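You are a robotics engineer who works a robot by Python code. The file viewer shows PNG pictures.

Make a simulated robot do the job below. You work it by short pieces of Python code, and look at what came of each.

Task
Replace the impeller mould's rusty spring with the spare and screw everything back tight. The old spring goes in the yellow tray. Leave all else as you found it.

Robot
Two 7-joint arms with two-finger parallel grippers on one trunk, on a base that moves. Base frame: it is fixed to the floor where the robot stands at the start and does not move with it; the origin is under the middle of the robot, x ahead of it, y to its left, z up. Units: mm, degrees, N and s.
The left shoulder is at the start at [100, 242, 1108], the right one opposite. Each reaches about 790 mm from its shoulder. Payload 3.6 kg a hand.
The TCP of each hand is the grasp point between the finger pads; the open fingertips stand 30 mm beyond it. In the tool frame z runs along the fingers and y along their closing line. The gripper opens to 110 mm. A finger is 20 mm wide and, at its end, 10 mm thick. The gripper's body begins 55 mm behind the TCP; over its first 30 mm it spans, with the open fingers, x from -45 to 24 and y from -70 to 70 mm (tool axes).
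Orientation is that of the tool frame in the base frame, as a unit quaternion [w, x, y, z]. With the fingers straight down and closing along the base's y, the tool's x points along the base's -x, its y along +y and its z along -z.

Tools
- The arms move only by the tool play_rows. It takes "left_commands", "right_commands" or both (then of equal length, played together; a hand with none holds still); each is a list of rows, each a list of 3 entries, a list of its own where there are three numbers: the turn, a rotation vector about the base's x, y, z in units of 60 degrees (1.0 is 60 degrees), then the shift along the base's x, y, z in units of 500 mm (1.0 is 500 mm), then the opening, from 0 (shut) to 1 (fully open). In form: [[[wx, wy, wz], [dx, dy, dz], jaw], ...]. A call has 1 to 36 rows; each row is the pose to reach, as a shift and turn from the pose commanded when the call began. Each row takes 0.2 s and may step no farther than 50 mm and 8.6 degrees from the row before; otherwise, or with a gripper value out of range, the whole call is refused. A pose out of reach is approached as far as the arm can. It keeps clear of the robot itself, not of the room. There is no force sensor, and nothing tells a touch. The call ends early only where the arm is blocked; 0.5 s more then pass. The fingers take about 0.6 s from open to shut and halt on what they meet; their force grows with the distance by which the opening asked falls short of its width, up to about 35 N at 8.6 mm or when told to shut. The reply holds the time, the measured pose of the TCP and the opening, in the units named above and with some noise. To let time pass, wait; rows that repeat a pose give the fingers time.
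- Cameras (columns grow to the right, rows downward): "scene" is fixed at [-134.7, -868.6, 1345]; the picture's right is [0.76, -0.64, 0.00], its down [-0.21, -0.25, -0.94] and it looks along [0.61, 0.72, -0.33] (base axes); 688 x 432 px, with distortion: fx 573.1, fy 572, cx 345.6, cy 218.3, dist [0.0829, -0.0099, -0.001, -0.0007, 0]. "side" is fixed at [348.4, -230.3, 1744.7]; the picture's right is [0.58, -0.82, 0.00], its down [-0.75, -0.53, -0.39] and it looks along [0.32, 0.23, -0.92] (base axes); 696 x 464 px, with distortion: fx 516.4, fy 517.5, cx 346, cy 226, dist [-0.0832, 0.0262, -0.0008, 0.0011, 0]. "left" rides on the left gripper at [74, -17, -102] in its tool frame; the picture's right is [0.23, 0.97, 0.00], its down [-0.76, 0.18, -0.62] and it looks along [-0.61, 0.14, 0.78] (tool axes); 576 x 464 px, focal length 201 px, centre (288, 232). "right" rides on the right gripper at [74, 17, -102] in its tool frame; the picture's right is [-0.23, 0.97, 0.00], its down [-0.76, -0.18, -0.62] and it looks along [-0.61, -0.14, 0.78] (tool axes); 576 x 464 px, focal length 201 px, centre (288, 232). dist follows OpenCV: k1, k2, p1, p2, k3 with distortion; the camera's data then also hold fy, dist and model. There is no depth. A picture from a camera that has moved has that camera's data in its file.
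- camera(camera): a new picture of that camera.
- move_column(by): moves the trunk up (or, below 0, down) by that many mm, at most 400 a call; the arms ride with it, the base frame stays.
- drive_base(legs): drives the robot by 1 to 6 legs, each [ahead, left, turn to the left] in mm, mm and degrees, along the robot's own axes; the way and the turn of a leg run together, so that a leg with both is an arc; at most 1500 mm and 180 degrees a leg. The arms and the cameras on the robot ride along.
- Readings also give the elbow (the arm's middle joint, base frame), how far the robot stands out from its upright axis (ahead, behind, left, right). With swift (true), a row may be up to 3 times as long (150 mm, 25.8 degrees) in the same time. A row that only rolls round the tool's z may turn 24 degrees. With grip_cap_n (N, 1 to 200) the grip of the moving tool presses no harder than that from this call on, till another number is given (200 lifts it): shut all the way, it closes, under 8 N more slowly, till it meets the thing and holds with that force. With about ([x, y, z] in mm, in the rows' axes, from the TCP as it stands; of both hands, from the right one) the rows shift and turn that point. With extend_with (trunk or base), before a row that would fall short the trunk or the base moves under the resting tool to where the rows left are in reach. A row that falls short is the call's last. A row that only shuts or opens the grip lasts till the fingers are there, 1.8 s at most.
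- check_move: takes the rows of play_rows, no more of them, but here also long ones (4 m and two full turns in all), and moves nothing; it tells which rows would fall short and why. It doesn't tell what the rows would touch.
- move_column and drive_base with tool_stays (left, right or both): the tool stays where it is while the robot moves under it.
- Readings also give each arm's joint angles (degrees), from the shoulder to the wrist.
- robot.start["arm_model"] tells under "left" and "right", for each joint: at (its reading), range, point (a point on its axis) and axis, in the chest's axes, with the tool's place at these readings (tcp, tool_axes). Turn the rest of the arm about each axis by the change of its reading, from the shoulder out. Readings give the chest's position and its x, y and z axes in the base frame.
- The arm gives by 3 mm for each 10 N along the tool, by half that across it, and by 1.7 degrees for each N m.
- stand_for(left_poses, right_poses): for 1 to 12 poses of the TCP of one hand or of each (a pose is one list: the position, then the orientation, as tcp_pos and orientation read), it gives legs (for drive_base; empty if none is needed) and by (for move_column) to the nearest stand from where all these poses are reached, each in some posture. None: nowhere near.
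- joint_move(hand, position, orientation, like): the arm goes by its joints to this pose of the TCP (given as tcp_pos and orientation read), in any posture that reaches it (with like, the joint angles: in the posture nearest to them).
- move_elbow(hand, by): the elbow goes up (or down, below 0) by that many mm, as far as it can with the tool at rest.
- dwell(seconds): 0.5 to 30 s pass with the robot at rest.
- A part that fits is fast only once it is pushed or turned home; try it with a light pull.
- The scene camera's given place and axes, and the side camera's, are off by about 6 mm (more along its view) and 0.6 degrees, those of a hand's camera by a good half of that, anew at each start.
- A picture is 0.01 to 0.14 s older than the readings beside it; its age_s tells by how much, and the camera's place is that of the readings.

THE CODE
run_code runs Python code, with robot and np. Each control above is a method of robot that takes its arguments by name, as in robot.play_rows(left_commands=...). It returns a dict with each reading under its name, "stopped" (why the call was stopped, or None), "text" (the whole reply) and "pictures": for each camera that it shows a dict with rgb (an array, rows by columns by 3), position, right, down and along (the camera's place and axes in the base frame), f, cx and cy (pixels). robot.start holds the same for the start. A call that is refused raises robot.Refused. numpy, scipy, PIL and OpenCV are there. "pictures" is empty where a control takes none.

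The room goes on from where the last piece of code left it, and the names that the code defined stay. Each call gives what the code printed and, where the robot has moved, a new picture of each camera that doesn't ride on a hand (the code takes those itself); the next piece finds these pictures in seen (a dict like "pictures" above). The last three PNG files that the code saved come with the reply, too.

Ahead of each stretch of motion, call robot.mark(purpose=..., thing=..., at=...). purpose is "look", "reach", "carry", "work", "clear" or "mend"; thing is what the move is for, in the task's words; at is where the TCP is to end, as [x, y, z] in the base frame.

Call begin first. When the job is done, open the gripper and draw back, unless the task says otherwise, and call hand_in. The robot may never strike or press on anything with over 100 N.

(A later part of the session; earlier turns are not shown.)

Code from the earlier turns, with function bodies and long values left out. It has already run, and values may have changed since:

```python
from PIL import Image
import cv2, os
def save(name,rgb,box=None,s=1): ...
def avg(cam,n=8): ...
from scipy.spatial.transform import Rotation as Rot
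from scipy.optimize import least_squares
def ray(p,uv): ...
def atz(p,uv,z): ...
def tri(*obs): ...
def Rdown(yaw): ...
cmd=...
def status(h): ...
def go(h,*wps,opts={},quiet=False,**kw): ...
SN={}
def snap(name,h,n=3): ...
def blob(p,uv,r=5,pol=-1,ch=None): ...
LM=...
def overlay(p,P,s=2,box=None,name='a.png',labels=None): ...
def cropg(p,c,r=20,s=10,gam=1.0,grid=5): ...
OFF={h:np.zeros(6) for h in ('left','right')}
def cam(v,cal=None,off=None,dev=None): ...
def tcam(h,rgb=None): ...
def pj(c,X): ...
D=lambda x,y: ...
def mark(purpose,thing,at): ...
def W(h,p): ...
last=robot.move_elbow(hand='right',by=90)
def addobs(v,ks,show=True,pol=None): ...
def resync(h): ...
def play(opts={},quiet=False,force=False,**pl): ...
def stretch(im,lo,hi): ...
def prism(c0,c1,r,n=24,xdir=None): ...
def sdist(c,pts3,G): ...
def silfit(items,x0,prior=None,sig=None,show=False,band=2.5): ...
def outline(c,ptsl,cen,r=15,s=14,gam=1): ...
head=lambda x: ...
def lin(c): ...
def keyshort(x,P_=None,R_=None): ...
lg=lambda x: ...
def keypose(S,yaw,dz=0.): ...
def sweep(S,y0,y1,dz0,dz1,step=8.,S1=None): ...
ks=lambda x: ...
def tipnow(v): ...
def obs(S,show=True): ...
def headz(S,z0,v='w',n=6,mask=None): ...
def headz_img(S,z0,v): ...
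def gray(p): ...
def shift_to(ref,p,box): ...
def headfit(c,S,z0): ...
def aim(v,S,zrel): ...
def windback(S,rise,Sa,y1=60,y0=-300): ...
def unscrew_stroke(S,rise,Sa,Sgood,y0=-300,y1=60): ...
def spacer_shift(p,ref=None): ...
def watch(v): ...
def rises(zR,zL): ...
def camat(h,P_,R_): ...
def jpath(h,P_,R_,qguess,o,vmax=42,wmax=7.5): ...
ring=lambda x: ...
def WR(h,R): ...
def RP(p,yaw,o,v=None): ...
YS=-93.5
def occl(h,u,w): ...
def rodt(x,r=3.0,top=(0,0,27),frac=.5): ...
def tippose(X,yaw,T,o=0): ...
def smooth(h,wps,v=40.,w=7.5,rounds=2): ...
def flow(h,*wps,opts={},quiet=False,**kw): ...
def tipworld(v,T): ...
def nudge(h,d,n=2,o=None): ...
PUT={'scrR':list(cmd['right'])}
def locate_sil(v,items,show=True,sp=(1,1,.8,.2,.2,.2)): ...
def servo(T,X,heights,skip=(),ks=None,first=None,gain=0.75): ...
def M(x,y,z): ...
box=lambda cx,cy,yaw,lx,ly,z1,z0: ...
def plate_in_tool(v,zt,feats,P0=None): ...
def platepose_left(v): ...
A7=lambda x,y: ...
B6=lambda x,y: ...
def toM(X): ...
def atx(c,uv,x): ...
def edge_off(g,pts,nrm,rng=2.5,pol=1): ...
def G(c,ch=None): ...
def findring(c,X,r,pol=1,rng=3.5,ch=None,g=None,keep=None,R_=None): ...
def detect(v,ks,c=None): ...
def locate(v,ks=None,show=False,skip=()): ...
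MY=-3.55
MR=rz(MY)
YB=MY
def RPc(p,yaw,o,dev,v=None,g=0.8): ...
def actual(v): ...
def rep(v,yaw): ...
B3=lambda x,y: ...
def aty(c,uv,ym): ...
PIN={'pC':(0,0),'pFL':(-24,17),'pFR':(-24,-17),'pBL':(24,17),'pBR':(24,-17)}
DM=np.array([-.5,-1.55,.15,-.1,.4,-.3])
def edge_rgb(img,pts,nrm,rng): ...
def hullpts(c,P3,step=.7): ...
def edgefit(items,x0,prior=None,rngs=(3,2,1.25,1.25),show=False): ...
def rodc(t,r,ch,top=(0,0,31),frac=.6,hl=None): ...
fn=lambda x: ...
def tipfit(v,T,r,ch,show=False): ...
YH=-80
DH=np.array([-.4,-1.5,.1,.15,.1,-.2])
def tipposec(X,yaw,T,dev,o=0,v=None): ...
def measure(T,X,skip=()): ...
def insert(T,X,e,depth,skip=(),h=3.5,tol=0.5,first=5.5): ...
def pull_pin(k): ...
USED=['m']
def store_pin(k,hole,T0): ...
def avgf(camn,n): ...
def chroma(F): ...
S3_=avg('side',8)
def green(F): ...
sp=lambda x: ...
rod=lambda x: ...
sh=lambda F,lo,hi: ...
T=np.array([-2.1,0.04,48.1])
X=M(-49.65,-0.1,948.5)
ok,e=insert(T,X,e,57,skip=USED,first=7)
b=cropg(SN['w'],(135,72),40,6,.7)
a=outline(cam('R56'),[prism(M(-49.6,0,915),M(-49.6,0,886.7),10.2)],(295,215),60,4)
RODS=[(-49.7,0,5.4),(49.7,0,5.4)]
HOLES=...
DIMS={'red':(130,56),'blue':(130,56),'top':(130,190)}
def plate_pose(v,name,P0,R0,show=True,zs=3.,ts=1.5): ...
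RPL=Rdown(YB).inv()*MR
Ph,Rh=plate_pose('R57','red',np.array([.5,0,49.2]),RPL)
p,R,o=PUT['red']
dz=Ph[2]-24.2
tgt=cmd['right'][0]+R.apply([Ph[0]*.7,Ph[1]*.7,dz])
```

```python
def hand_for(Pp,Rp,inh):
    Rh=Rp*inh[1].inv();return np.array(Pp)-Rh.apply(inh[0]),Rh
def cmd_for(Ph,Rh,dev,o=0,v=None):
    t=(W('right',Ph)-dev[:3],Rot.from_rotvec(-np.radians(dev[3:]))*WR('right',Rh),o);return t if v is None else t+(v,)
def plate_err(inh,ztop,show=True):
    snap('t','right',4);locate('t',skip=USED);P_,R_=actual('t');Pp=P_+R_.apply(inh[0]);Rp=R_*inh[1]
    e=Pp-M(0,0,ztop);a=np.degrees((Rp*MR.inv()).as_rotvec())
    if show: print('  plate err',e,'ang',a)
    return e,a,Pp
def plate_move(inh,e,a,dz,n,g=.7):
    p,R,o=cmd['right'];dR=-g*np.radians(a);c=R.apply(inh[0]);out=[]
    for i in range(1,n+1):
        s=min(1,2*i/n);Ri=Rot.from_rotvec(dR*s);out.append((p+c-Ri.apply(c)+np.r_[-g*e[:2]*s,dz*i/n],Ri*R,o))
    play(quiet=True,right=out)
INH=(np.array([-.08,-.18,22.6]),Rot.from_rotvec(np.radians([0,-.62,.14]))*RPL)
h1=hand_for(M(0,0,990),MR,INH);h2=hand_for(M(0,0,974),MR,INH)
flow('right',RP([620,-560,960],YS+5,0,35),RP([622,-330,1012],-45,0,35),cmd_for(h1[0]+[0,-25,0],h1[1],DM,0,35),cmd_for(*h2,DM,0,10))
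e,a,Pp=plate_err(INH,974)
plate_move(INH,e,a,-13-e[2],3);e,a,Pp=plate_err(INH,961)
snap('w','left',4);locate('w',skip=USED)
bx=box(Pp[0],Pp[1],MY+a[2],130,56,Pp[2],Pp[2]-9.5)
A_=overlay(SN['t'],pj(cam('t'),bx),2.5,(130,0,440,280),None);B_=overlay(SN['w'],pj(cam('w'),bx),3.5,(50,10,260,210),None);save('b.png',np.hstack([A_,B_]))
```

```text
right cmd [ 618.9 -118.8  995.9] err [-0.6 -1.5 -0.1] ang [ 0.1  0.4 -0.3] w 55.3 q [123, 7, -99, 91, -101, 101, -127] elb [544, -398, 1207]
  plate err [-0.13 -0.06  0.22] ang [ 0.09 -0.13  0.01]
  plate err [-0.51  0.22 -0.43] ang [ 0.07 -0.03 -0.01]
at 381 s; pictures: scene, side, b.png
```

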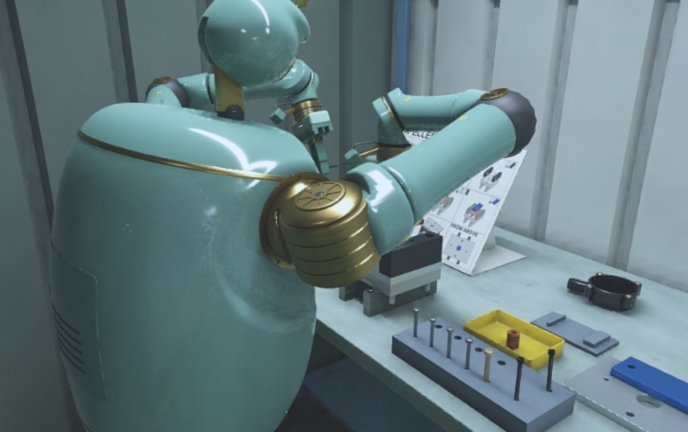

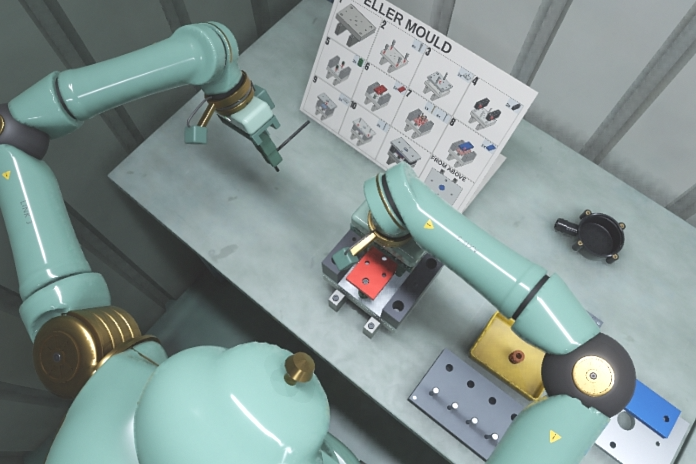

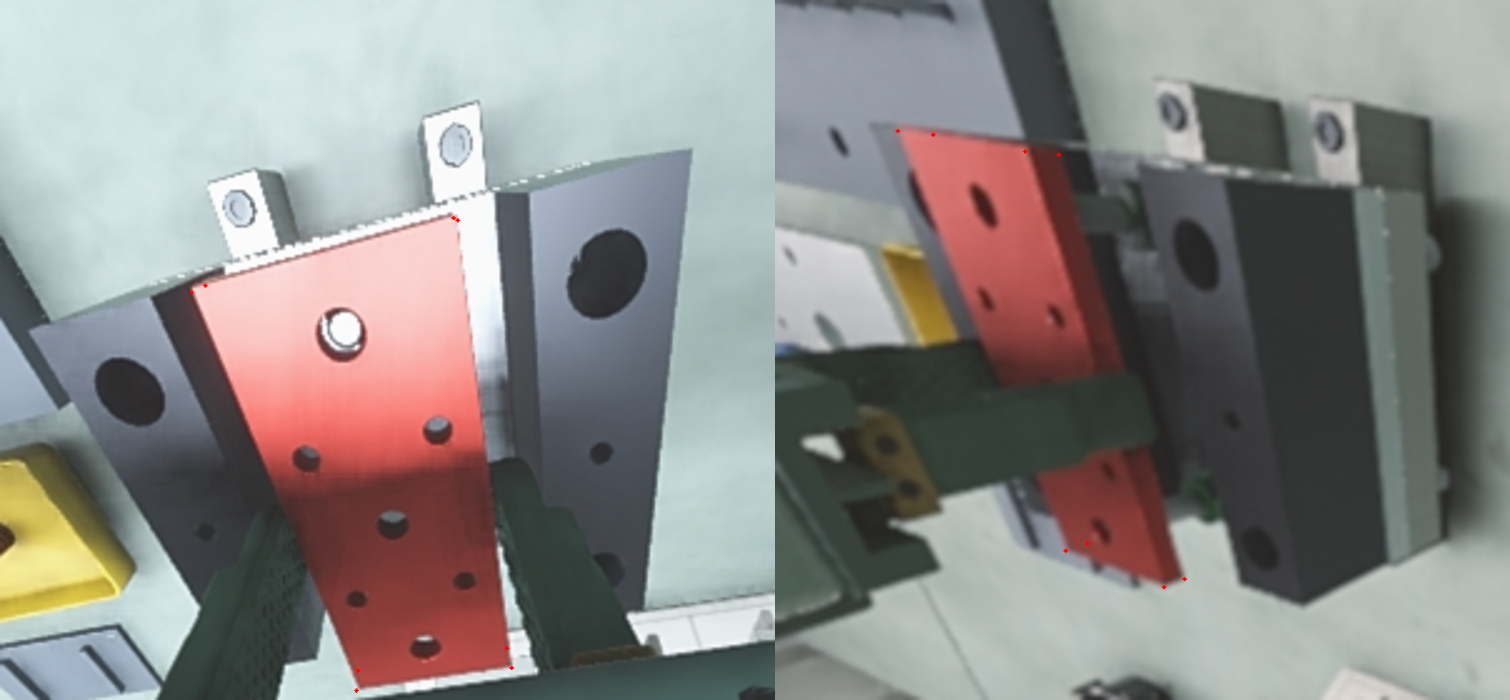

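```python
plate_move(INH,e,a,-9-e[2],4,.5);e,a,Pp=plate_err(INH,952)
pp_=plate_pose('t','red',np.array([0,0,23.1]),RPL)
if e[2]<1.5 and abs(pp_[0][2]-23.1)<1:
    plate_move(INH,e,a,-22-e[2],5,.4);e,a,Pp=plate_err(INH,930)
    if e[2]<1.5:
        plate_move(INH,e,a,-5-e[2],2,.3);e,a,Pp=plate_err(INH,925)
        mark('clear','red plate',M(0,0,990))
        go('right',(None,None,64.5),quiet=True)
        nudge('right',[0,0,40],3)
        snap('R59','right',5);locate('R59',skip=USED);c=cam('R59');snap('LP14','left',6);locate('LP14',skip=USED);cP=cam('LP14')
        for k,(x,y) in PIN.items():
            r=findring(c,M(x,y,925),4.3 if k=='pC' else 3.3);r2=findring(cP,M(x,y,925),4.3 if k=='pC' else 3.3)
            if r: print(k,toM(atz(c,r[0],925)),np.round(r[1:],2),toM(tri((c,r[0]),(cP,r2[0]))[0]) if r2 and r2[1]>.7 else '')
        A_=overlay(c,[],2.5,(130,0,440,280),None);B_=overlay(cP,[],3.5,(50,10,260,210),None);save('b.png',np.hstack([A_,B_]))
```

```text
plate err [0.71 0.04 0.53] ang [ 0.05 -0.12 -0.05]
  t red pos [ 0.25  0.13 22.99] rot [-0.64 -0.5  -0.08] n 214 med px 0.24
  plate err [ 0.06  0.07 -0.24] ang [ 0.03 -0.05 -0.1 ]
  plate err [0.04 0.12 0.4 ] ang [ 0.04 -0.09 -0.06]
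pC [ -0.14  -0.01 925.  ] [1.   0.12] [ -0.12  -0.01 925.03]
pFL [-24.4   16.81 925.  ] [1.   0.43] [-24.27  16.8  924.78]
pFR [-24.24 -16.97 925.  ] [1.   0.23] [-24.21 -16.98 924.97]
pBL [ 23.67  16.83 925.  ] [ 0.85 -0.06] [ 23.81  16.83 924.77]
pBR [ 23.78 -17.12 925.  ] [ 0.88 -0.15]
at 386 s; pictures: scene, side, b.png
```

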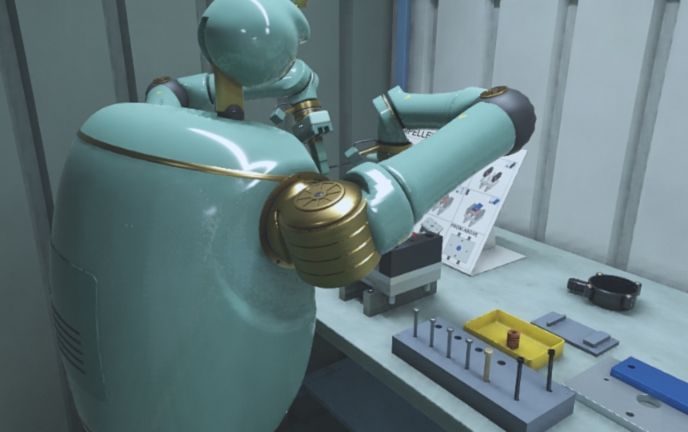

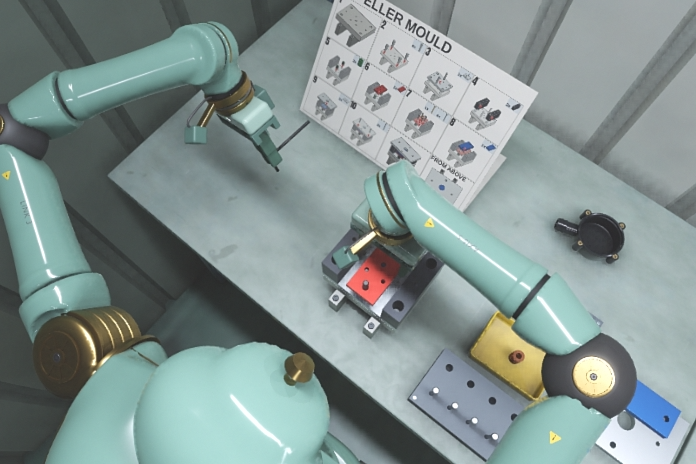

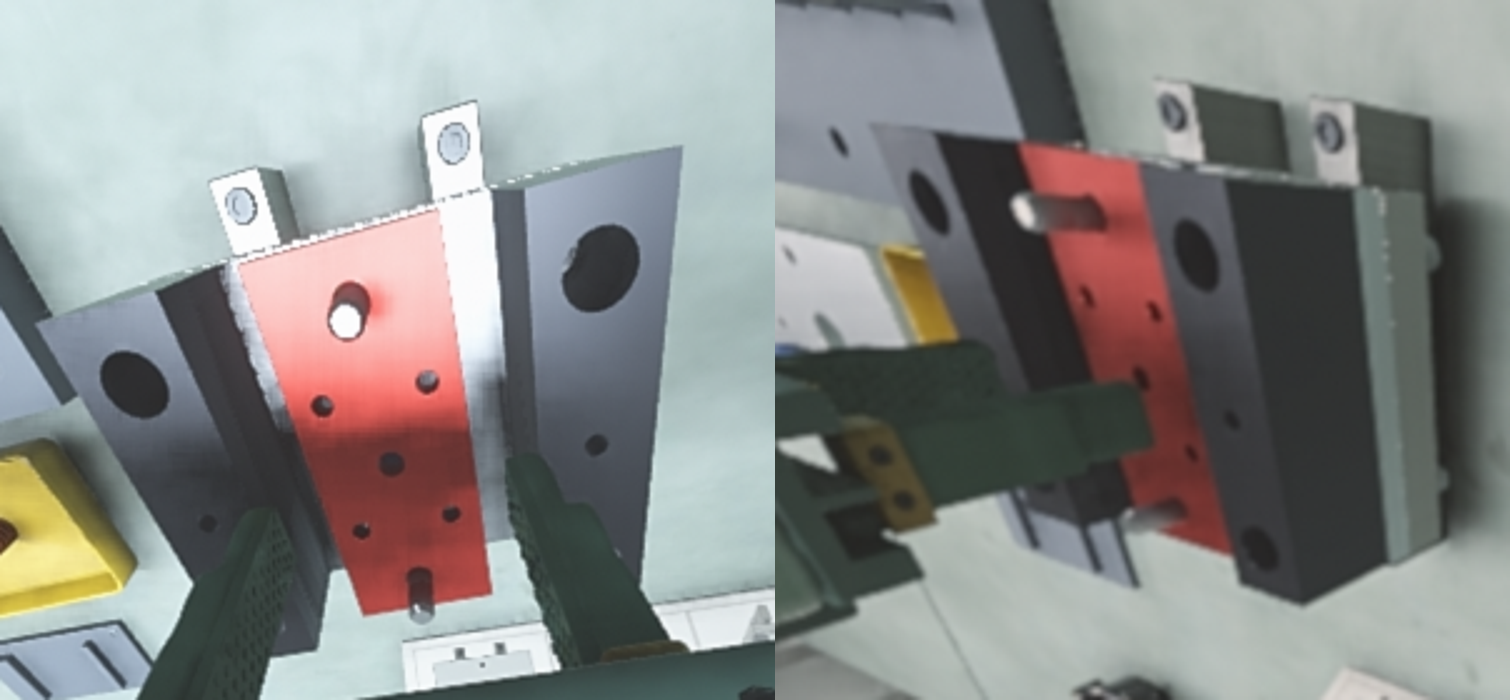

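```python
cS=dict(cam('S0'));cS['rgb']=S3_['rgb'];C1_=avg('scene',10);cC=dict(cam('C0'));cC['rgb']=C1_['rgb']
HEADS={}
for k,hole in(('pFL','s1'),('pBL','s2'),('pBR','s3'),('pFR','s4'),('pC','m')):
    X0=LM[hole]+[0,0,53];r0=6 if k=='pC' else 5
    ub=blob(cS,pj(cS,X0)[0],6,1);ub=blob(cS,ub,5,1)
    fn=lambda x:prism(x[:3],x[:3]-[0,0,5],r0)
    top=lambda x:prism(x[:3],x[:3]-[0,0,.01],r0)
    X1=atz(cS,ub,X0[2]);uc=pj(cC,X1)[0]
    x=edgefit([(cC,fn,lambda U:U[:,1]<uc[1]+2),(cS,top,None)],X1,rngs=(2.5,1.5,1.25))
    HEADS[k]=x;print(k,x-LM[hole])
ims=[outline(cC,[prism(HEADS[k],HEADS[k]-[0,0,5],5)],pj(cC,HEADS[k])[0],10,12) for k in HEADS]
save('a.png',np.hstack(ims))
```

```text
pFL [-0.31 -0.16 49.99]
Traceback (most recent call last):
  File "code96", line 10, in <module>
    x=edgefit([(cC,fn,lambda U:U[:,1]<uc[1]+2),(cS,top,None)],X1,rngs=(2.5,1.5,1.25))
  File "code75", line 22, in edgefit
    U,n=U[m],n[m];o,s=edge_rgb(c['rgb'].astype(float),U,n,rg);data.append((U+o[:,None]*n,np.clip(s/np.percentile(s,50),0,1)))
                                                                                                   ~~~~~~~~~~~~~^^^^^^
IndexError: index -1 is out of bounds for axis 0 with size 0
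at 386 s; pictures: none, as the robot has not moved
```

```python
ims=[]
for k,hole in(('pFL','s1'),('pBL','s2'),('pBR','s3'),('pFR','s4'),('pC','m')):
    X0=LM[hole]+[0,0,51];r0=6 if k=='pC' else 5
    ub=blob(cS,pj(cS,X0)[0],6,1);ub=blob(cS,ub,5,1);X1=atz(cS,ub,X0[2])
    c0,c1=cam('put_'+k+'0'),cam('put_'+k+'1')
    fn=lambda x:prism(x[:3],x[:3]-[0,0,5],r0)
    uu=[pj(c,X1)[0] for c in(c0,c1)]
    x=edgefit([(c0,fn,lambda U:U[:,1]>uu[0][1]-3),(c1,fn,lambda U:U[:,1]>uu[1][1]-3)],X1,prior=lambda x:(pj(cS,x[:3])[0]-ub)/.05,rngs=(3,2,1.25))
    HEADS[k]=x;print(k,x-LM[hole],'released at',PUT[k][1][0][2]-26-LM[hole][2])
    ims.append(np.vstack([outline(c0,[fn(x)],uu[0],14,9),outline(cC,[fn(x)],pj(cC,x)[0],14,9)]))
save('a.png',np.hstack(ims))
```

```text
pFL [-0.66 -1.81 43.34] released at 54.63057172103004
pBL [-1.17 -0.83 49.44] released at 54.90359370275746
pBR [-0.78  1.59 53.81] released at 54.050923868804375
pFR [ 0.   -0.66 50.71] released at 54.4290514190634
pC [-0.55  0.14 50.96] released at 54.46925843734368
at 386 s; pictures: a.png
```

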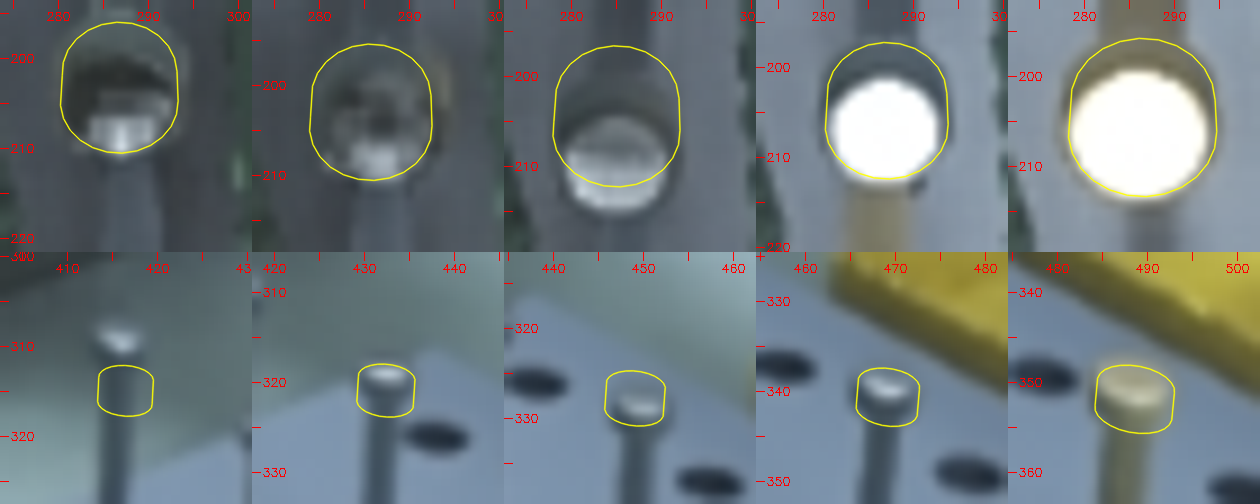

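```python
bias=np.mean([blob(cS,pj(cS,LM[k])[0],6)-pj(cS,LM[k])[0] for k in('big1','big2','big3','big4')],0);print(bias)
LEAN={}
for k,hole in(('pFL','s1'),('pBL','s2'),('pBR','s3'),('pFR','s4'),('pC','m')):
    X0=LM[hole]+[0,0,51];ub=blob(cS,pj(cS,X0)[0],6,1);ub=blob(cS,ub,5,1);X1=atz(cS,ub-bias,X0[2])
    uc=blob(cC,pj(cC,X1)[0],3.5,1);o,v=ray(cC,uc)
    LEAN[k]=(X1-LM[hole])[:2];print(k,LEAN[k],'dir',np.degrees(np.arctan2(LEAN[k][1],LEAN[k][0])).round(0),tri((cS,ub-bias),(cC,uc))[0]-LM[hole])
```

```text
[ 0.05 -0.01]
pFL [0.07 0.26] dir 75.0 [ 0.05  0.32 50.37]
pBL [-0.07  0.27] dir 104.0 [ 0.17  0.09 49.44]
pBR [0.17 0.39] dir 67.0 [ 0.19  0.36 49.82]
pFR [-0.11 -0.53] dir -101.0 [-0.19 -0.49 50.05]
pC [-0.73  0.46] dir 148.0 [-0.45  0.06 49.88]
at 386 s; pictures: none, as the robot has not moved
```

```python
DHs={'s1':DH,'s2':DH,'s3':DH,'s4':DH,'m':DH}
def fetch_pin(k):
    hole=PUT[k][2] if k!='pC' else 'm';X=LM[hole]+np.r_[LEAN[k]*.5,50.6-4.3+30]
    Pa,Ra=PUT[k][1];pc,Rc_,_=PUT[k][0]
    d0=np.r_[Pa-pc-OFF['right'][:3],np.degrees((Ra*(Rot.from_rotvec(np.radians(OFF['right'][3:]))*Rc_).inv()).as_rotvec())]
    mark('reach','centre pin' if k=='pC' else 'ejector pin',X)
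    flow('right',RP(M(-25,-70,1005),-22,30),RPc(X+[10,20,70],YH,22,d0,None,1),RPc(X+[0,0,22],YH,22,d0,12,1),quiet=True)
    snap('t','right',4);d=locate('t',skip=USED).copy();d=0.6*d+0.4*d0 if np.any(d) else d0
    go('right',RPc(X+[0,0,6],YH,22,d,8,1),RPc(X,YH,22,d,3,1),quiet=True)
    go('right',(None,None,0),quiet=True,opts={'grip_cap_n':15});w=last['right_width']
    snap('g','right',3);print('  width',w,'dev',d)
    if not (8.8<w<10.8 if k!='pC' else 11<w<13): raise RuntimeError('bad grip')
    x,y=PIN[k];T0=np.array([0,0,106.7])
    mark('carry','centre pin' if k=='pC' else 'ejector pin',M(x,y,957))
    p,R,o=cmd['right']
    up=[(p+[0,0,z],R,0) for z in(3,9,18,30,45)];cmd0=list(cmd['right']);cmd['right']=list(up[-1])
    rest=smooth('right',[(p+[5,8,95],R,0,30),tipposec([560,-245,968],-35,T0,DM),tipposec(M(x,y-12,964),YB,T0,DM),tipposec(M(x,y,946),YB,T0,DM,v=9)],rounds=1);cmd['right']=cmd0
    play(quiet=True,right=up+rest);USED.remove(hole)
def pin_in_hand(k,L=106.7,ztop=25.7):
    r=4.0 if k=='pC' else 3.0
    snap('h','right',6);locate('h',skip=USED);snap('w','left',8);locate('w',skip=USED)
    P_,R_=actual('h');c1,c2=cam('h'),cam('w');u1=pj(c1,P_+R_.apply([0,0,L]))[0];u2=pj(c2,P_+R_.apply([0,0,L]))[0];u3=pj(c2,P_+R_.apply([0,0,52]))[0]
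    fn=lambda x:P_+R_.apply(prism([x[0],x[1],x[4]],[x[2],x[3],ztop+5],r))
    x=edgefit([(c1,fn,lambda U:U[:,1]<196),(c2,fn,lambda U:(U[:,0]>u3[0]))],[-.3,0,0,0,L],prior=lambda x:[x[3]/.3,(x[4]-L)/.3,x[2]/1.5],show=True)
    T=np.array([x[0],x[1],x[4]]);Hd=np.array([x[2],x[3],ztop+5]);print('  tip',T,'head',Hd)
    save('a.png',np.hstack([outline(c1,[fn(x)],(287,183),36,6),outline(c2,[fn(x)],(u2+u3)/2,36,6)]))
    return T,Hd
fetch_pin('pFL');T,Hd=pin_in_hand('pFL')
P_,R_=actual('h');print(tipworld('h',T)-M(-24.2,16.85,925),'axis',R_.apply(T-Hd)/np.linalg.norm(T-Hd)*57.3)
```

```text
few ['big1']
  width 9.8 dev [-0.5  -1.41  0.55 -0.14 -0.   -0.1 ]
  med res px 0.18885835779850835
  tip [ -1.26  -0.38 104.43] head [ 0.21  0.68 30.7 ]
[ 1.39 -0.32 23.74] axis [  1.04  -0.85 -57.28]
at 397 s; pictures: scene, side, a.png
```

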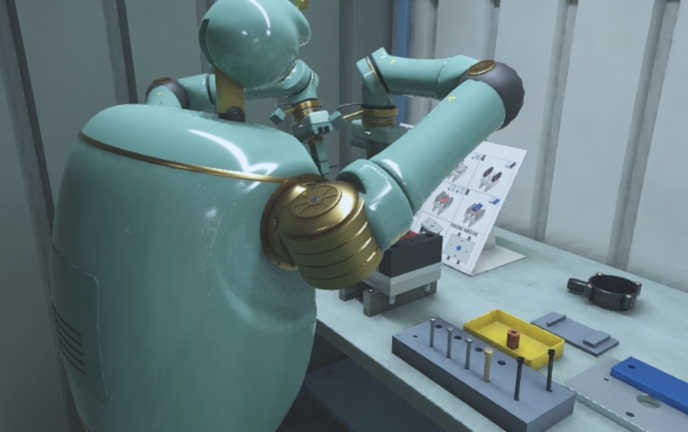

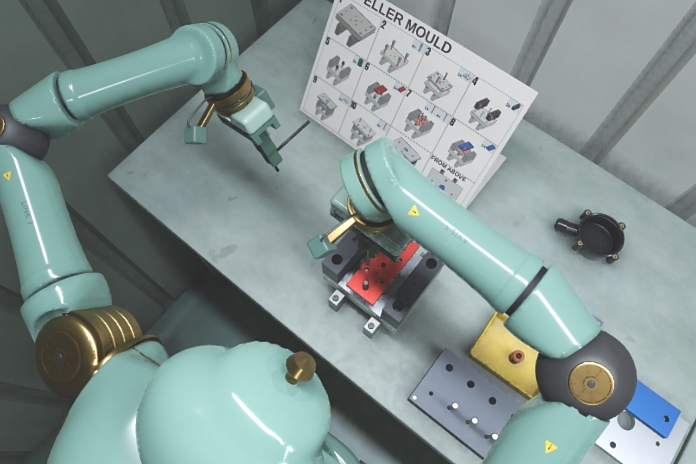

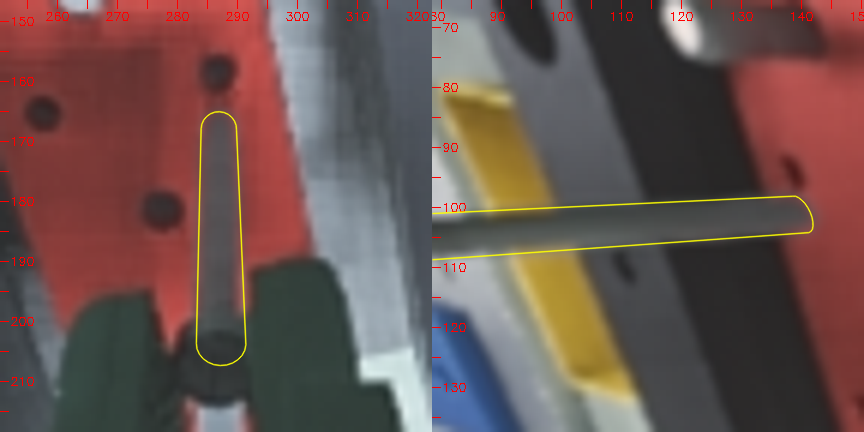

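```python
def upright(T,Hd,v,X,h,n=3):
    P_,R_=actual(v);ax=R_.apply(T-Hd);ax/=np.linalg.norm(ax);w=np.cross(ax,[0,0,-1.])
    e=tipworld(v,T)-X;p,R,o=cmd['right'];c=R.apply(T);out=[]
    for i in range(1,n+1):
        s=min(1,1.5*i/n);Ri=Rot.from_rotvec(w*s);out.append((p+c-Ri.apply(c)+np.r_[-.8*e[:2]*s,(h-e[2])*i/n],Ri*R,o))
    play(quiet=True,right=out)
def headslip(v0='h',v1='t'):
    a=gray(SN[v0])[196:222,281:293];b=gray(SN[v1])[196:222,281:293];return np.abs((a-a.mean())-(b-b.mean())).mean()
def feed(T,Hd,X,stages,final,tol=.6,below=None):
    upright(T,Hd,'h',X,3.2);e=measure(T,X,USED);print('  above',e)
    for i in range(2):
        if np.linalg.norm(e[:2])<=tol: break
        nudge('right',np.r_[-.6*e[:2],2-e[2]],1);e=measure(T,X,USED);print('  above',e)
    for z in stages+[final]:
        d=np.r_[-.4*e[:2],-z-e[2]];p,R,o=cmd['right'];L=abs(d[2])
        zs=list(np.linspace(0,max(L-8,0),int(np.ceil(max(L-8,0)/9))+1)[1:])+list(np.linspace(max(L-8,0),L,4)[1:])
        play(quiet=True,right=[(p+np.r_[d[:2]*min(1,2*s/L),-s],R,o) for s in zs]);e=measure(T,X,USED);print('  at',z,e)
        if e[2]>-z+1.8: return False,e
    return True,e
def seat_pin(k,T,Hd):
    x,y=PIN[k];X=M(x-.15,y-.05,925);Hd=np.r_[Hd[0],0,Hd[2]]
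    final=min(T[2]-30-0.9,75.3)
    ok,e=feed(T,Hd,X,[5.5,43.5],final)
    a=cropg(SN['t'],(287,195),36,6,.8)
    if ok:
        mark('clear','centre pin' if k=='pC' else 'ejector pin',cmd['right'][0]+[0,0,35])
        go('right',(None,None,20),quiet=True);nudge('right',[0,0,35],2)
        snap('s_'+k,'right',4);locate('s_'+k,skip=USED);snap('w','left',5);locate('w',skip=USED)
        r0=6 if k=='pC' else 5;P3=prism(M(x,y,930),M(x,y,925),r0)
        save('b.png',np.hstack([a,outline(cam('s_'+k),[P3],(287,185),36,6,.8),outline(cam('w'),[P3],pj(cam('w'),M(x,y,930))[0],24,9)]))
    else: save('b.png',a);raise RuntimeError('pin held up')
seat_pin('pFL',T,Hd)
```

```text
above [0.26 0.02 3.08]
  at 5.5 [ 0.85 -0.1  -5.4 ]
  at 43.5 [  0.3   -0.16 -43.39]
  at 73.52809625256945 [  0.47   0.02 -73.17]
at 404 s; pictures: scene, side, b.png
```

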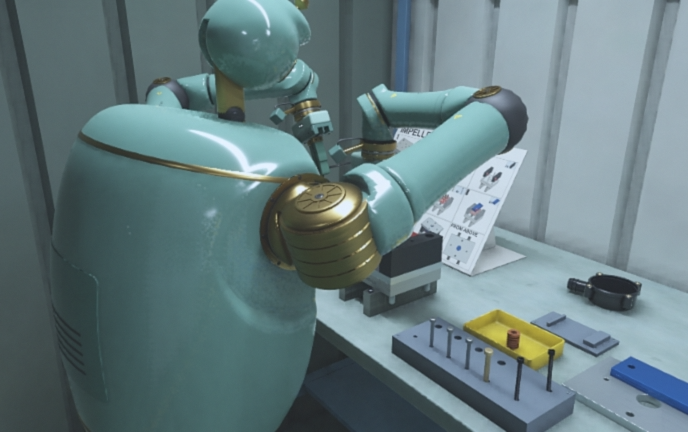

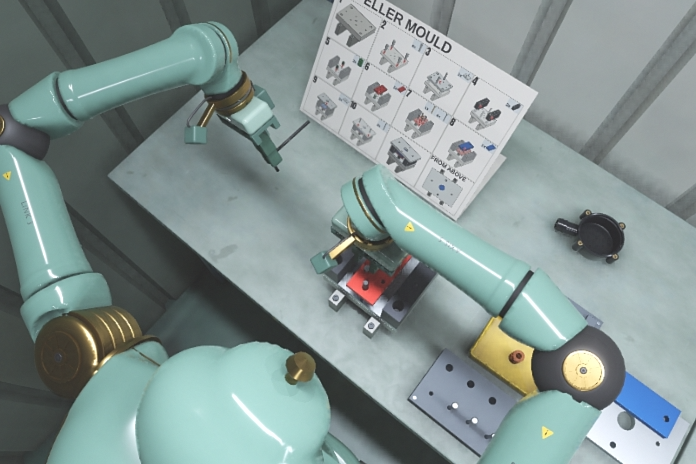

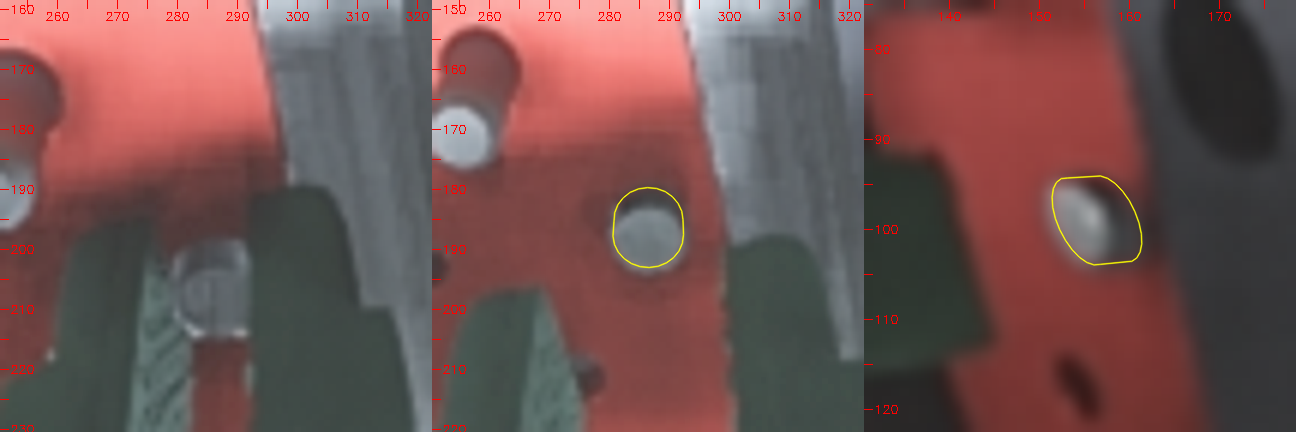

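```python
import inspect
def fetch_pin(k):
    hole=PUT[k][2] if k!='pC' else 'm';X=LM[hole]+np.r_[LEAN[k]*.5,51.5-4.3+30]
    Pa,Ra=PUT[k][1];pc,Rc_,_=PUT[k][0]
    d0=np.r_[Pa-pc-OFF['right'][:3],np.degrees((Ra*(Rot.from_rotvec(np.radians(OFF['right'][3:]))*Rc_).inv()).as_rotvec())]
    nm='centre pin' if k=='pC' else 'ejector pin'
    mark('reach',nm,X)
    flow('right',RP(M(-25,-70,1005),-22,24),RPc(X+[10,20,70],YH,22,d0,None,1),RPc(X+[0,0,22],YH,22,d0,12,1),quiet=True)
    snap('t','right',4);d=locate('t',skip=USED).copy();d=0.6*d+0.4*d0 if np.any(d) else d0
    go('right',RPc(X+[0,0,6],YH,22,d,8,1),RPc(X,YH,22,d,3,1),quiet=True)
    go('right',(None,None,0),quiet=True,opts={'grip_cap_n':15});w=last['right_width']
    print(k,'width',w,'dev',d)
    if not (8.8<w<10.8 if k!='pC' else 11<w<13): raise RuntimeError('bad grip')
    x,y=PIN[k];T0=np.array([-.6,0,106.0])
    mark('carry',nm,M(x,y,957))
    p,R,o=cmd['right']
    up=[(p+[0,0,z],R,0) for z in(3,9,18,30,45)];cmd0=list(cmd['right']);cmd['right']=list(up[-1])
    rest=smooth('right',[(p+[5,8,95],R,0,30),tipposec([560,-245,968],-35,T0,DM),tipposec(M(x,y-12,964),YB,T0,DM),tipposec(M(x,y,946),YB,T0,DM,v=9)],rounds=1);cmd['right']=cmd0
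    play(quiet=True,right=up+rest);USED.remove(hole)
def pin_in_hand(k,L=105.6):
    r=4.0 if k=='pC' else 3.0
    snap('h','right',6);locate('h',skip=USED);snap('w','left',8);locate('w',skip=USED)
    P_,R_=actual('h');c1,c2=cam('h'),cam('w');u2=pj(c2,P_+R_.apply([0,0,L]))[0];u3=pj(c2,P_+R_.apply([0,0,52]))[0]
    fn=lambda x:P_+R_.apply(prism([x[0],x[1],x[3]],[x[2],0,x[3]-76],r))
    x=edgefit([(c1,fn,lambda U:U[:,1]<186),(c2,fn,lambda U:(U[:,0]>u3[0]))],[-.6,0,0,L],prior=lambda x:[(x[3]-L)/.8,x[2]/1.],show=True)
    T=np.array([x[0],x[1],x[3]]);Hd=np.array([x[2],0,x[3]-76]);print('  tip',T,'head',Hd)
    save('a.png',np.hstack([outline(c1,[fn(x)],(287,183),36,6),outline(c2,[fn(x)],(u2+u3)/2,36,6)]))
    if abs(T[2]-L)>2.5 or np.abs(T[:2]).max()>3.5: raise RuntimeError('odd fit')
    return T,Hd
ims=[]
for k in('pBL','pBR'):
    fetch_pin(k);T,Hd=pin_in_hand(k);seat_pin(k,T,Hd)
    ims.append(np.hstack([np.array(Image.open('a.png')),np.array(Image.open('b.png'))[:,432:]]))
os.remove('a.png');os.remove('b.png');save('c.png',np.vstack(ims),None,.75)
```

```text
pBL width 9.9 dev [-0.88 -0.52  0.9   0.08 -0.01 -0.07]
  med res px 0.24402943434751098
  tip [ -1.19  -0.93 105.81] head [ 0.25  0.   29.81]
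  above [0.41 0.2  3.42]
  at 5.5 [ 0.19 -0.09 -5.14]
  at 43.5 [ -0.04  -0.02 -43.74]
  at 74.91176459181297 [  0.4   -0.17 -74.33]
pBR width 9.9 dev [-0.61 -0.97  0.63  0.07 -0.02 -0.35]
  med res px 0.21791796350407822
  tip [ -0.83  -0.23 106.26] head [ 0.3   0.   30.26]
  above [-0.07 -0.11  3.81]
  at 5.5 [-0.22 -0.91 -5.56]
  at 43.5 [  0.27   0.27 -43.67]
  at 75.3 [ -0.01  -0.24 -74.91]
at 439 s; pictures: scene, side, c.png
```

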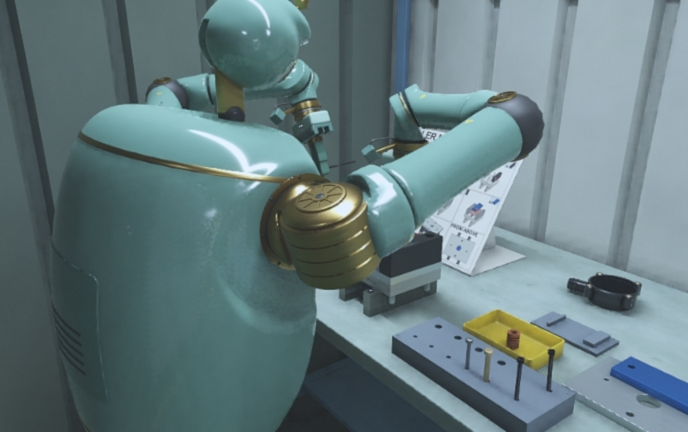

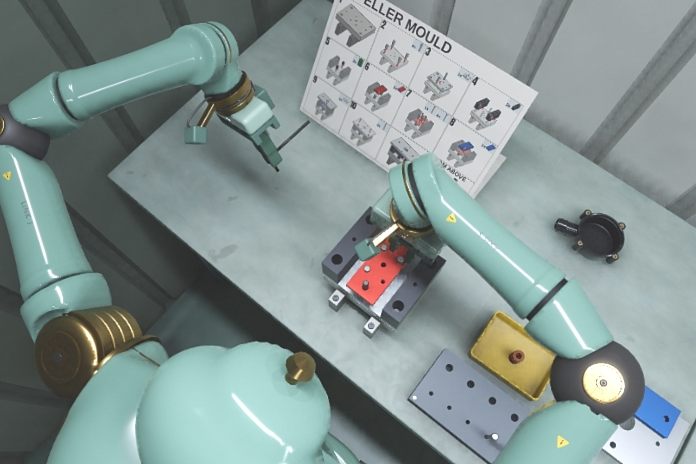

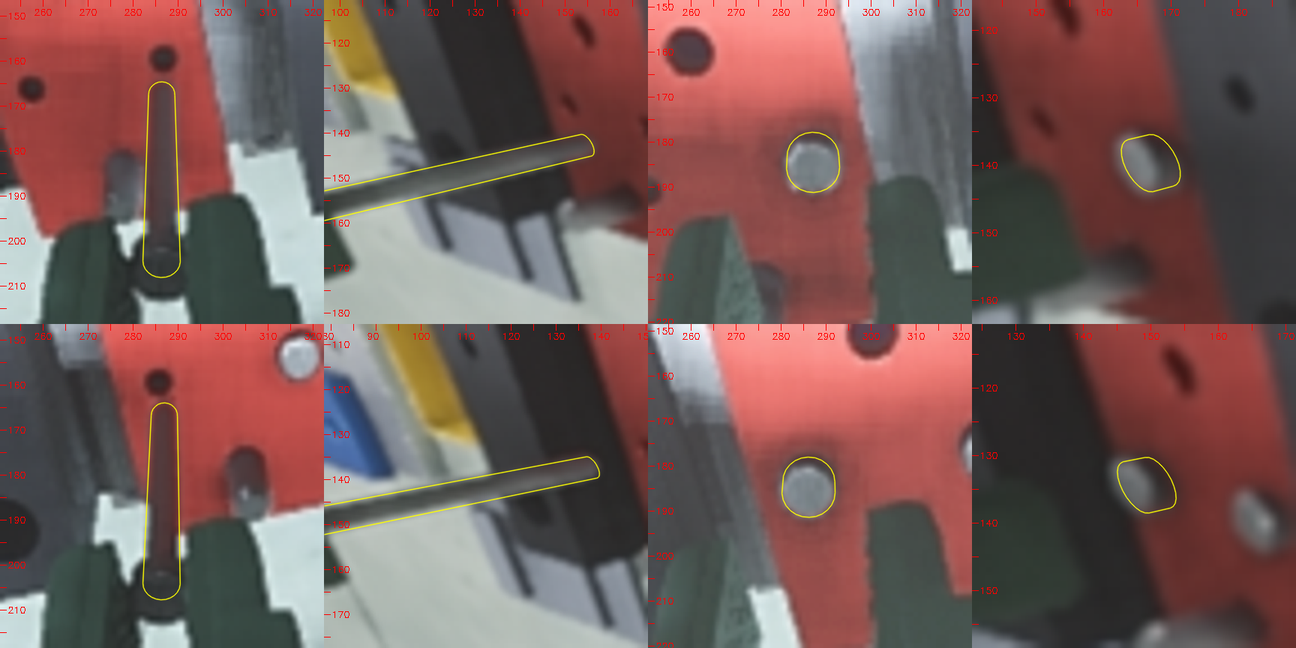

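```python
ims=[]
for k in('pFR','pC'):
    fetch_pin(k);T,Hd=pin_in_hand(k);seat_pin(k,T,Hd)
    ims.append(np.hstack([np.array(Image.open('a.png')),np.array(Image.open('b.png'))[:,432:]]))
os.remove('a.png');os.remove('b.png');save('c.png',np.vstack(ims),None,.75)
```

```text
pFR width 9.9 dev [-0.8  -1.1   1.02  0.13  0.04 -0.09]
  med res px 0.15566052553147292
  tip [  0.1    0.13 105.43] head [ 0.75  0.   29.43]
  above [0.19 0.75 2.85]
  above [-0.02  0.39  2.5 ]
  at 5.5 [-0.36 -0.29 -5.87]
  at 43.5 [ -0.47  -0.55 -43.04]
  at 74.53243470399673 [ -0.31  -0.07 -74.23]
pC width 12.0 dev [-0.99 -0.59  1.1   0.09  0.04 -0.06]
  med res px 0.16291929290875373
  tip [  0.5   -0.3  105.46] head [ 0.82  0.   29.46]
  above [0.68 0.33 3.54]
  above [-0.02 -0.21  1.9 ]
  at 5.5 [-0.11 -0.49 -4.65]
  at 43.5 [  0.06  -0.01 -43.88]
  at 74.55521906125993 [ -0.05  -0.4  -74.25]
at 476 s; pictures: scene, side, c.png
```

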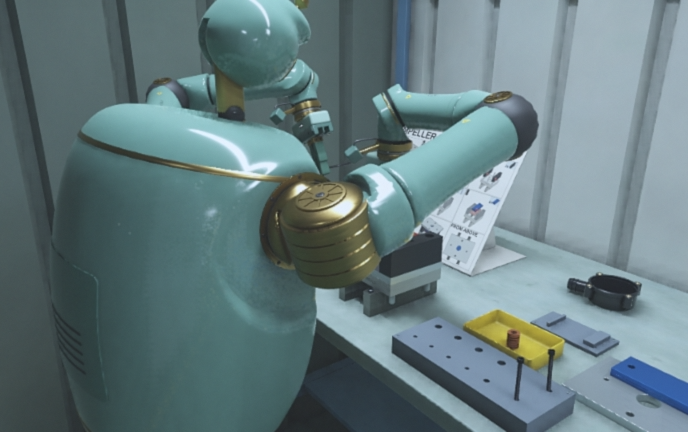

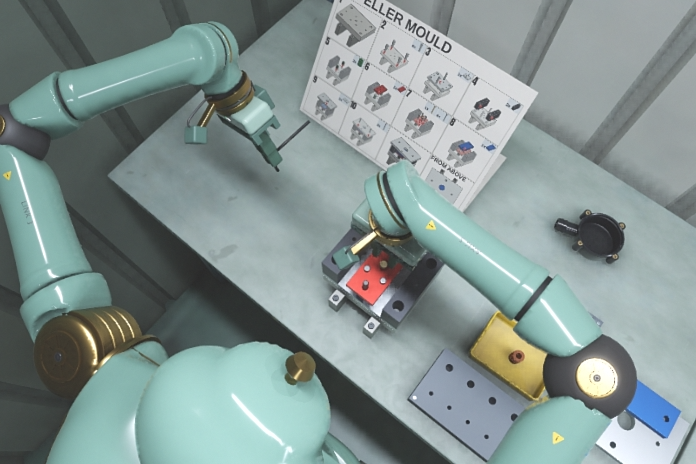

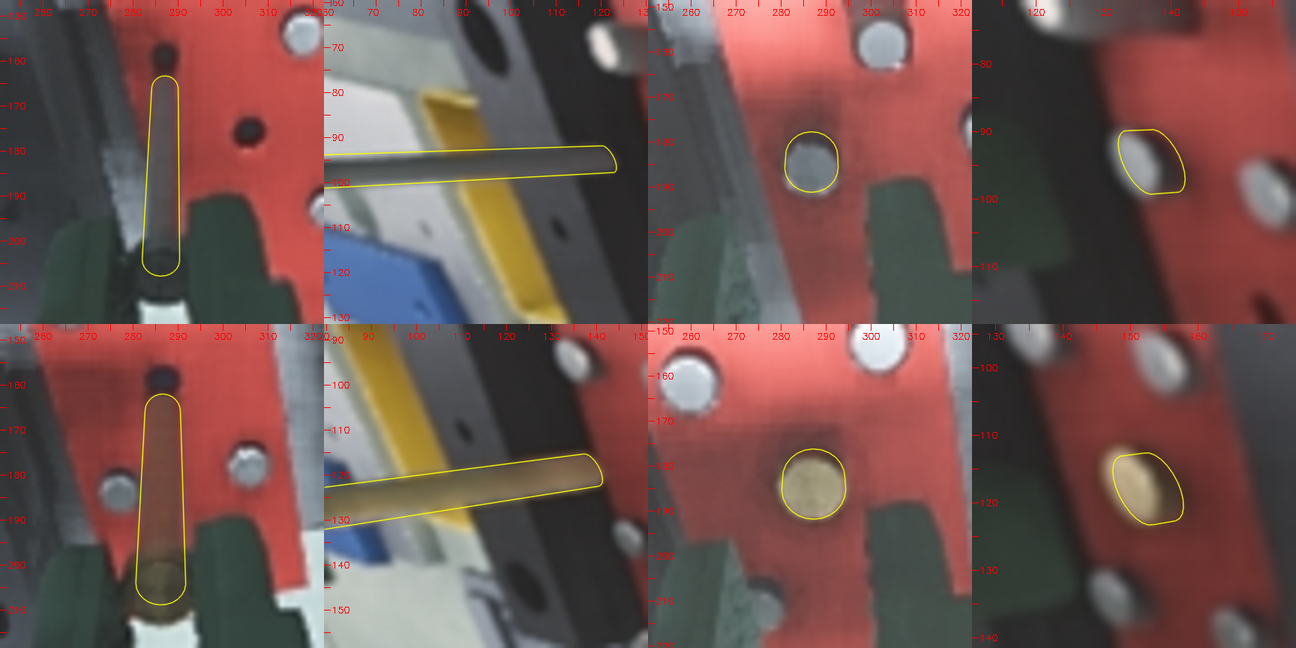

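```python
p,R,o=PUT['blue'];mark('reach','blue plate',p)
flow('right',RP(M(10,-60,1008),-15,30),RP([690,-510,975],-80,66),(p+[0,0,60],R,66,30),(p+[0,0,25],R,66,12))
snap('R60','right',5)
S4_=avg('side',8);snap('LP15','left',10);locate('LP15',skip=USED)
cS=dict(cam('S0'));cS['rgb']=S4_['rgb'];cP=cam('LP15')
for k in PIN:
    ua,ub=blob(S4_,pj(cS,LM[k])[0],5,1,[0,1,0]),blob(SN['LP15'],pj(cP,LM[k])[0],7,1,[0,1,0]);X,e=tri((cS,ua),(cP,ub));print(k,X-LM[k],e)
plate_pose('R34','blue',np.array([0,.5,22.]),RPL,ts=.5);plate_pose('R37','blue',np.array([0,.5,23.]),RPL,ts=.5)
Ph,Rh=plate_pose('R60','blue',np.array([.5,0,48.]),RPL,ts=.5)
save('a.png',np.hstack([overlay(SN['LP8'],[],3,(60,20,260,200),None),overlay(SN['LP15'],[],3,(60,20,260,200),None)]))
```

```text
right cmd [ 701.2 -616.3  873.5] err [-1.7 -0.3  1.1] ang [ 0.4  0.1 -0.2] w 66.2 q [110, 63, -109, 77, -112, 94, -102] elb [419, -653, 1118]
pC [-0.67 -0.08  0.2 ] [0.1, 0.1]
pFL [ 0.24 -0.17 -0.05] [0.0, 0.0]
pFR [ 0.04  0.12 -0.09] [0.1, 0.1]
pBL [-0.2   0.57 -0.  ] [0.1, 0.1]
pBR [-0.37  0.11 -0.07] [0.2, 0.2]
  R34 blue pos [ 0.68 -0.   21.84] rot [-3.08  0.11  0.1 ] n 94 med px 0.11
  R37 blue pos [ 0.14 -0.12 23.55] rot [-0.81 -0.94 -0.2 ] n 120 med px 0.18
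  R60 blue pos [-0.56 -0.11 49.39] rot [-0.6  -1.51  0.12] n 149 med px 0.2
at 480 s; pictures: scene, side, a.png
```

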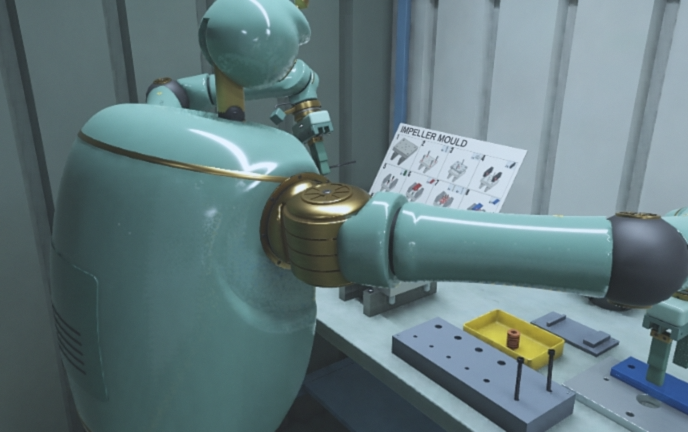

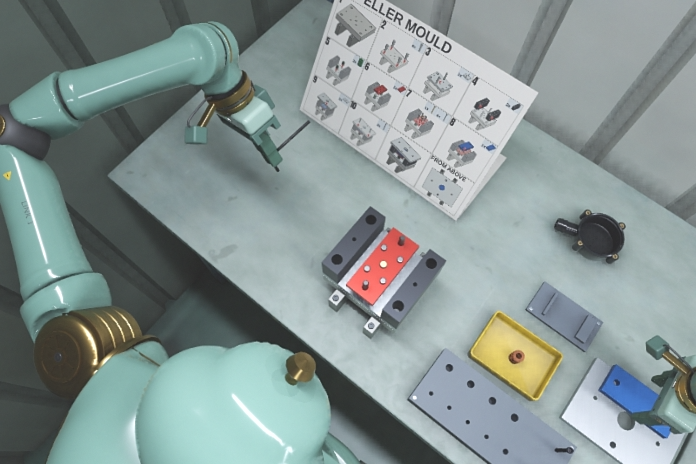

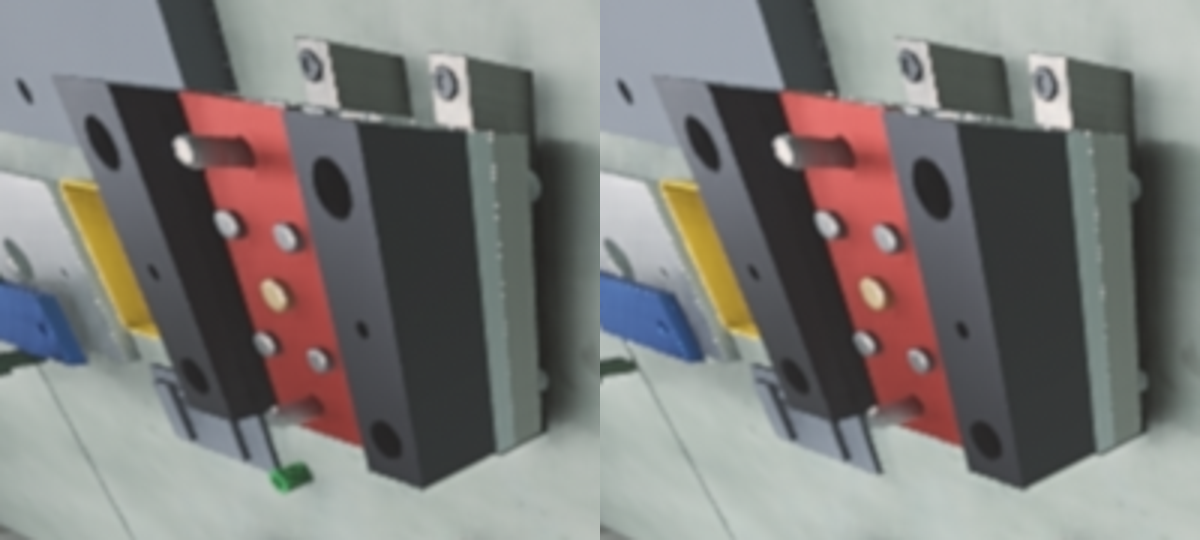

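```python
tgt=cmd['right'][0]+R.apply([Ph[0]*.5,Ph[1]*.5,Ph[2]-22.8])
go('right',(tgt,R,66,7),quiet=True)
go('right',(None,None,0),opts={'grip_cap_n':25})
mark('carry','blue plate',M(0,0,961))
nudge('right',[0,0,25],3)
snap('R61','right',5);PB=plate_pose('R61','blue',np.array([0,0,22.8]),RPL,ts=.7)
INH=(PB[0]-[.17,.3,.3],Rot.from_rotvec(np.radians([0,-.6,0]))*RPL)
h1=hand_for(M(0,0,995),MR,INH);h2=hand_for(M(0,0,978),MR,INH)
flow('right',RP([695,-560,960],YS+5,0,35),RP([650,-330,1015],-45,0,35),cmd_for(h1[0]+[0,-25,0],h1[1],DM,0,35),cmd_for(*h2,DM,0,10))
e,a,Pp=plate_err(INH,978)
snap('w','left',8);locate('w',skip=USED)
def plate_both(name,inh,th,vr='t',vl='w',ch=None,leftmask=None):
    """in-hand pose from the right picture's top face and the left picture's outline"""
    P_,R_=actual(vr);lx,ly=DIMS[name];c1,c2=cam(vr),cam(vl)
    Q=np.array([[sx*lx/2,sy*ly/2,z] for sx in(-1,1) for sy in(-1,1) for z in(0,-th)])
    fn=lambda x:P_+R_.apply(inh[0]+x[:3]+(Rot.from_rotvec(np.radians(x[3:]))*inh[1]).apply(Q))
    m1=lambda U:np.array([not occl('right',u,SN[vr]['w']) for u in U])
    x=edgefit([(c1,fn,m1),(c2,fn,leftmask)],np.zeros(6),prior=lambda x:x/np.array([1.5,.5,1.5,.4,1.5,.5]),rngs=(2.5,1.5,1.25,1.25),show=True)
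    new=(inh[0]+x[:3],Rot.from_rotvec(np.radians(x[3:]))*inh[1]);print('  in hand',new[0],np.degrees((new[1]*RPL.inv()).as_rotvec()) if name!='top' else x)
    A_=overlay(c1,pj(c1,fn(x)),2.5,(130,0,440,280),None);B_=overlay(c2,pj(c2,fn(x)),3.5,(30,10,240,210),None);save('b.png',np.hstack([A_,B_]))
    return new
fm=lambda U:(U[:,1]<104)|(U[:,1]>152)
INH2=plate_both('blue',INH,13.2,leftmask=fm)
```

```text
right cmd [ 701.1 -616.7  846.9] err [-0.7 -0.1  1.1] ang [ 0.4  0.2 -0.3] w 55.9 q [106, 62, -108, 76, -111, 90, -100] elb [421, -653, 1106]
  R61 blue pos [ 0.73 -0.23 22.71] rot [-1.91 -1.21  0.03] n 96 med px 0.13
right cmd [ 619.5 -118.5  999.7] err [-0.5 -2.3  1.4] ang [-0.   0.1 -0.3] w 55.9 q [121, 7, -97, 90, -104, 104, -128] elb [548, -399, 1207]
  plate err [ 0.32 -0.31  0.56] ang [-0.01 -0.18 -0.12]
  med res px 0.17415487093944823
  in hand [ 0.6   0.31 24.23] [ 4.4  -0.23  0.41]
at 488 s; pictures: scene, side, b.png
```

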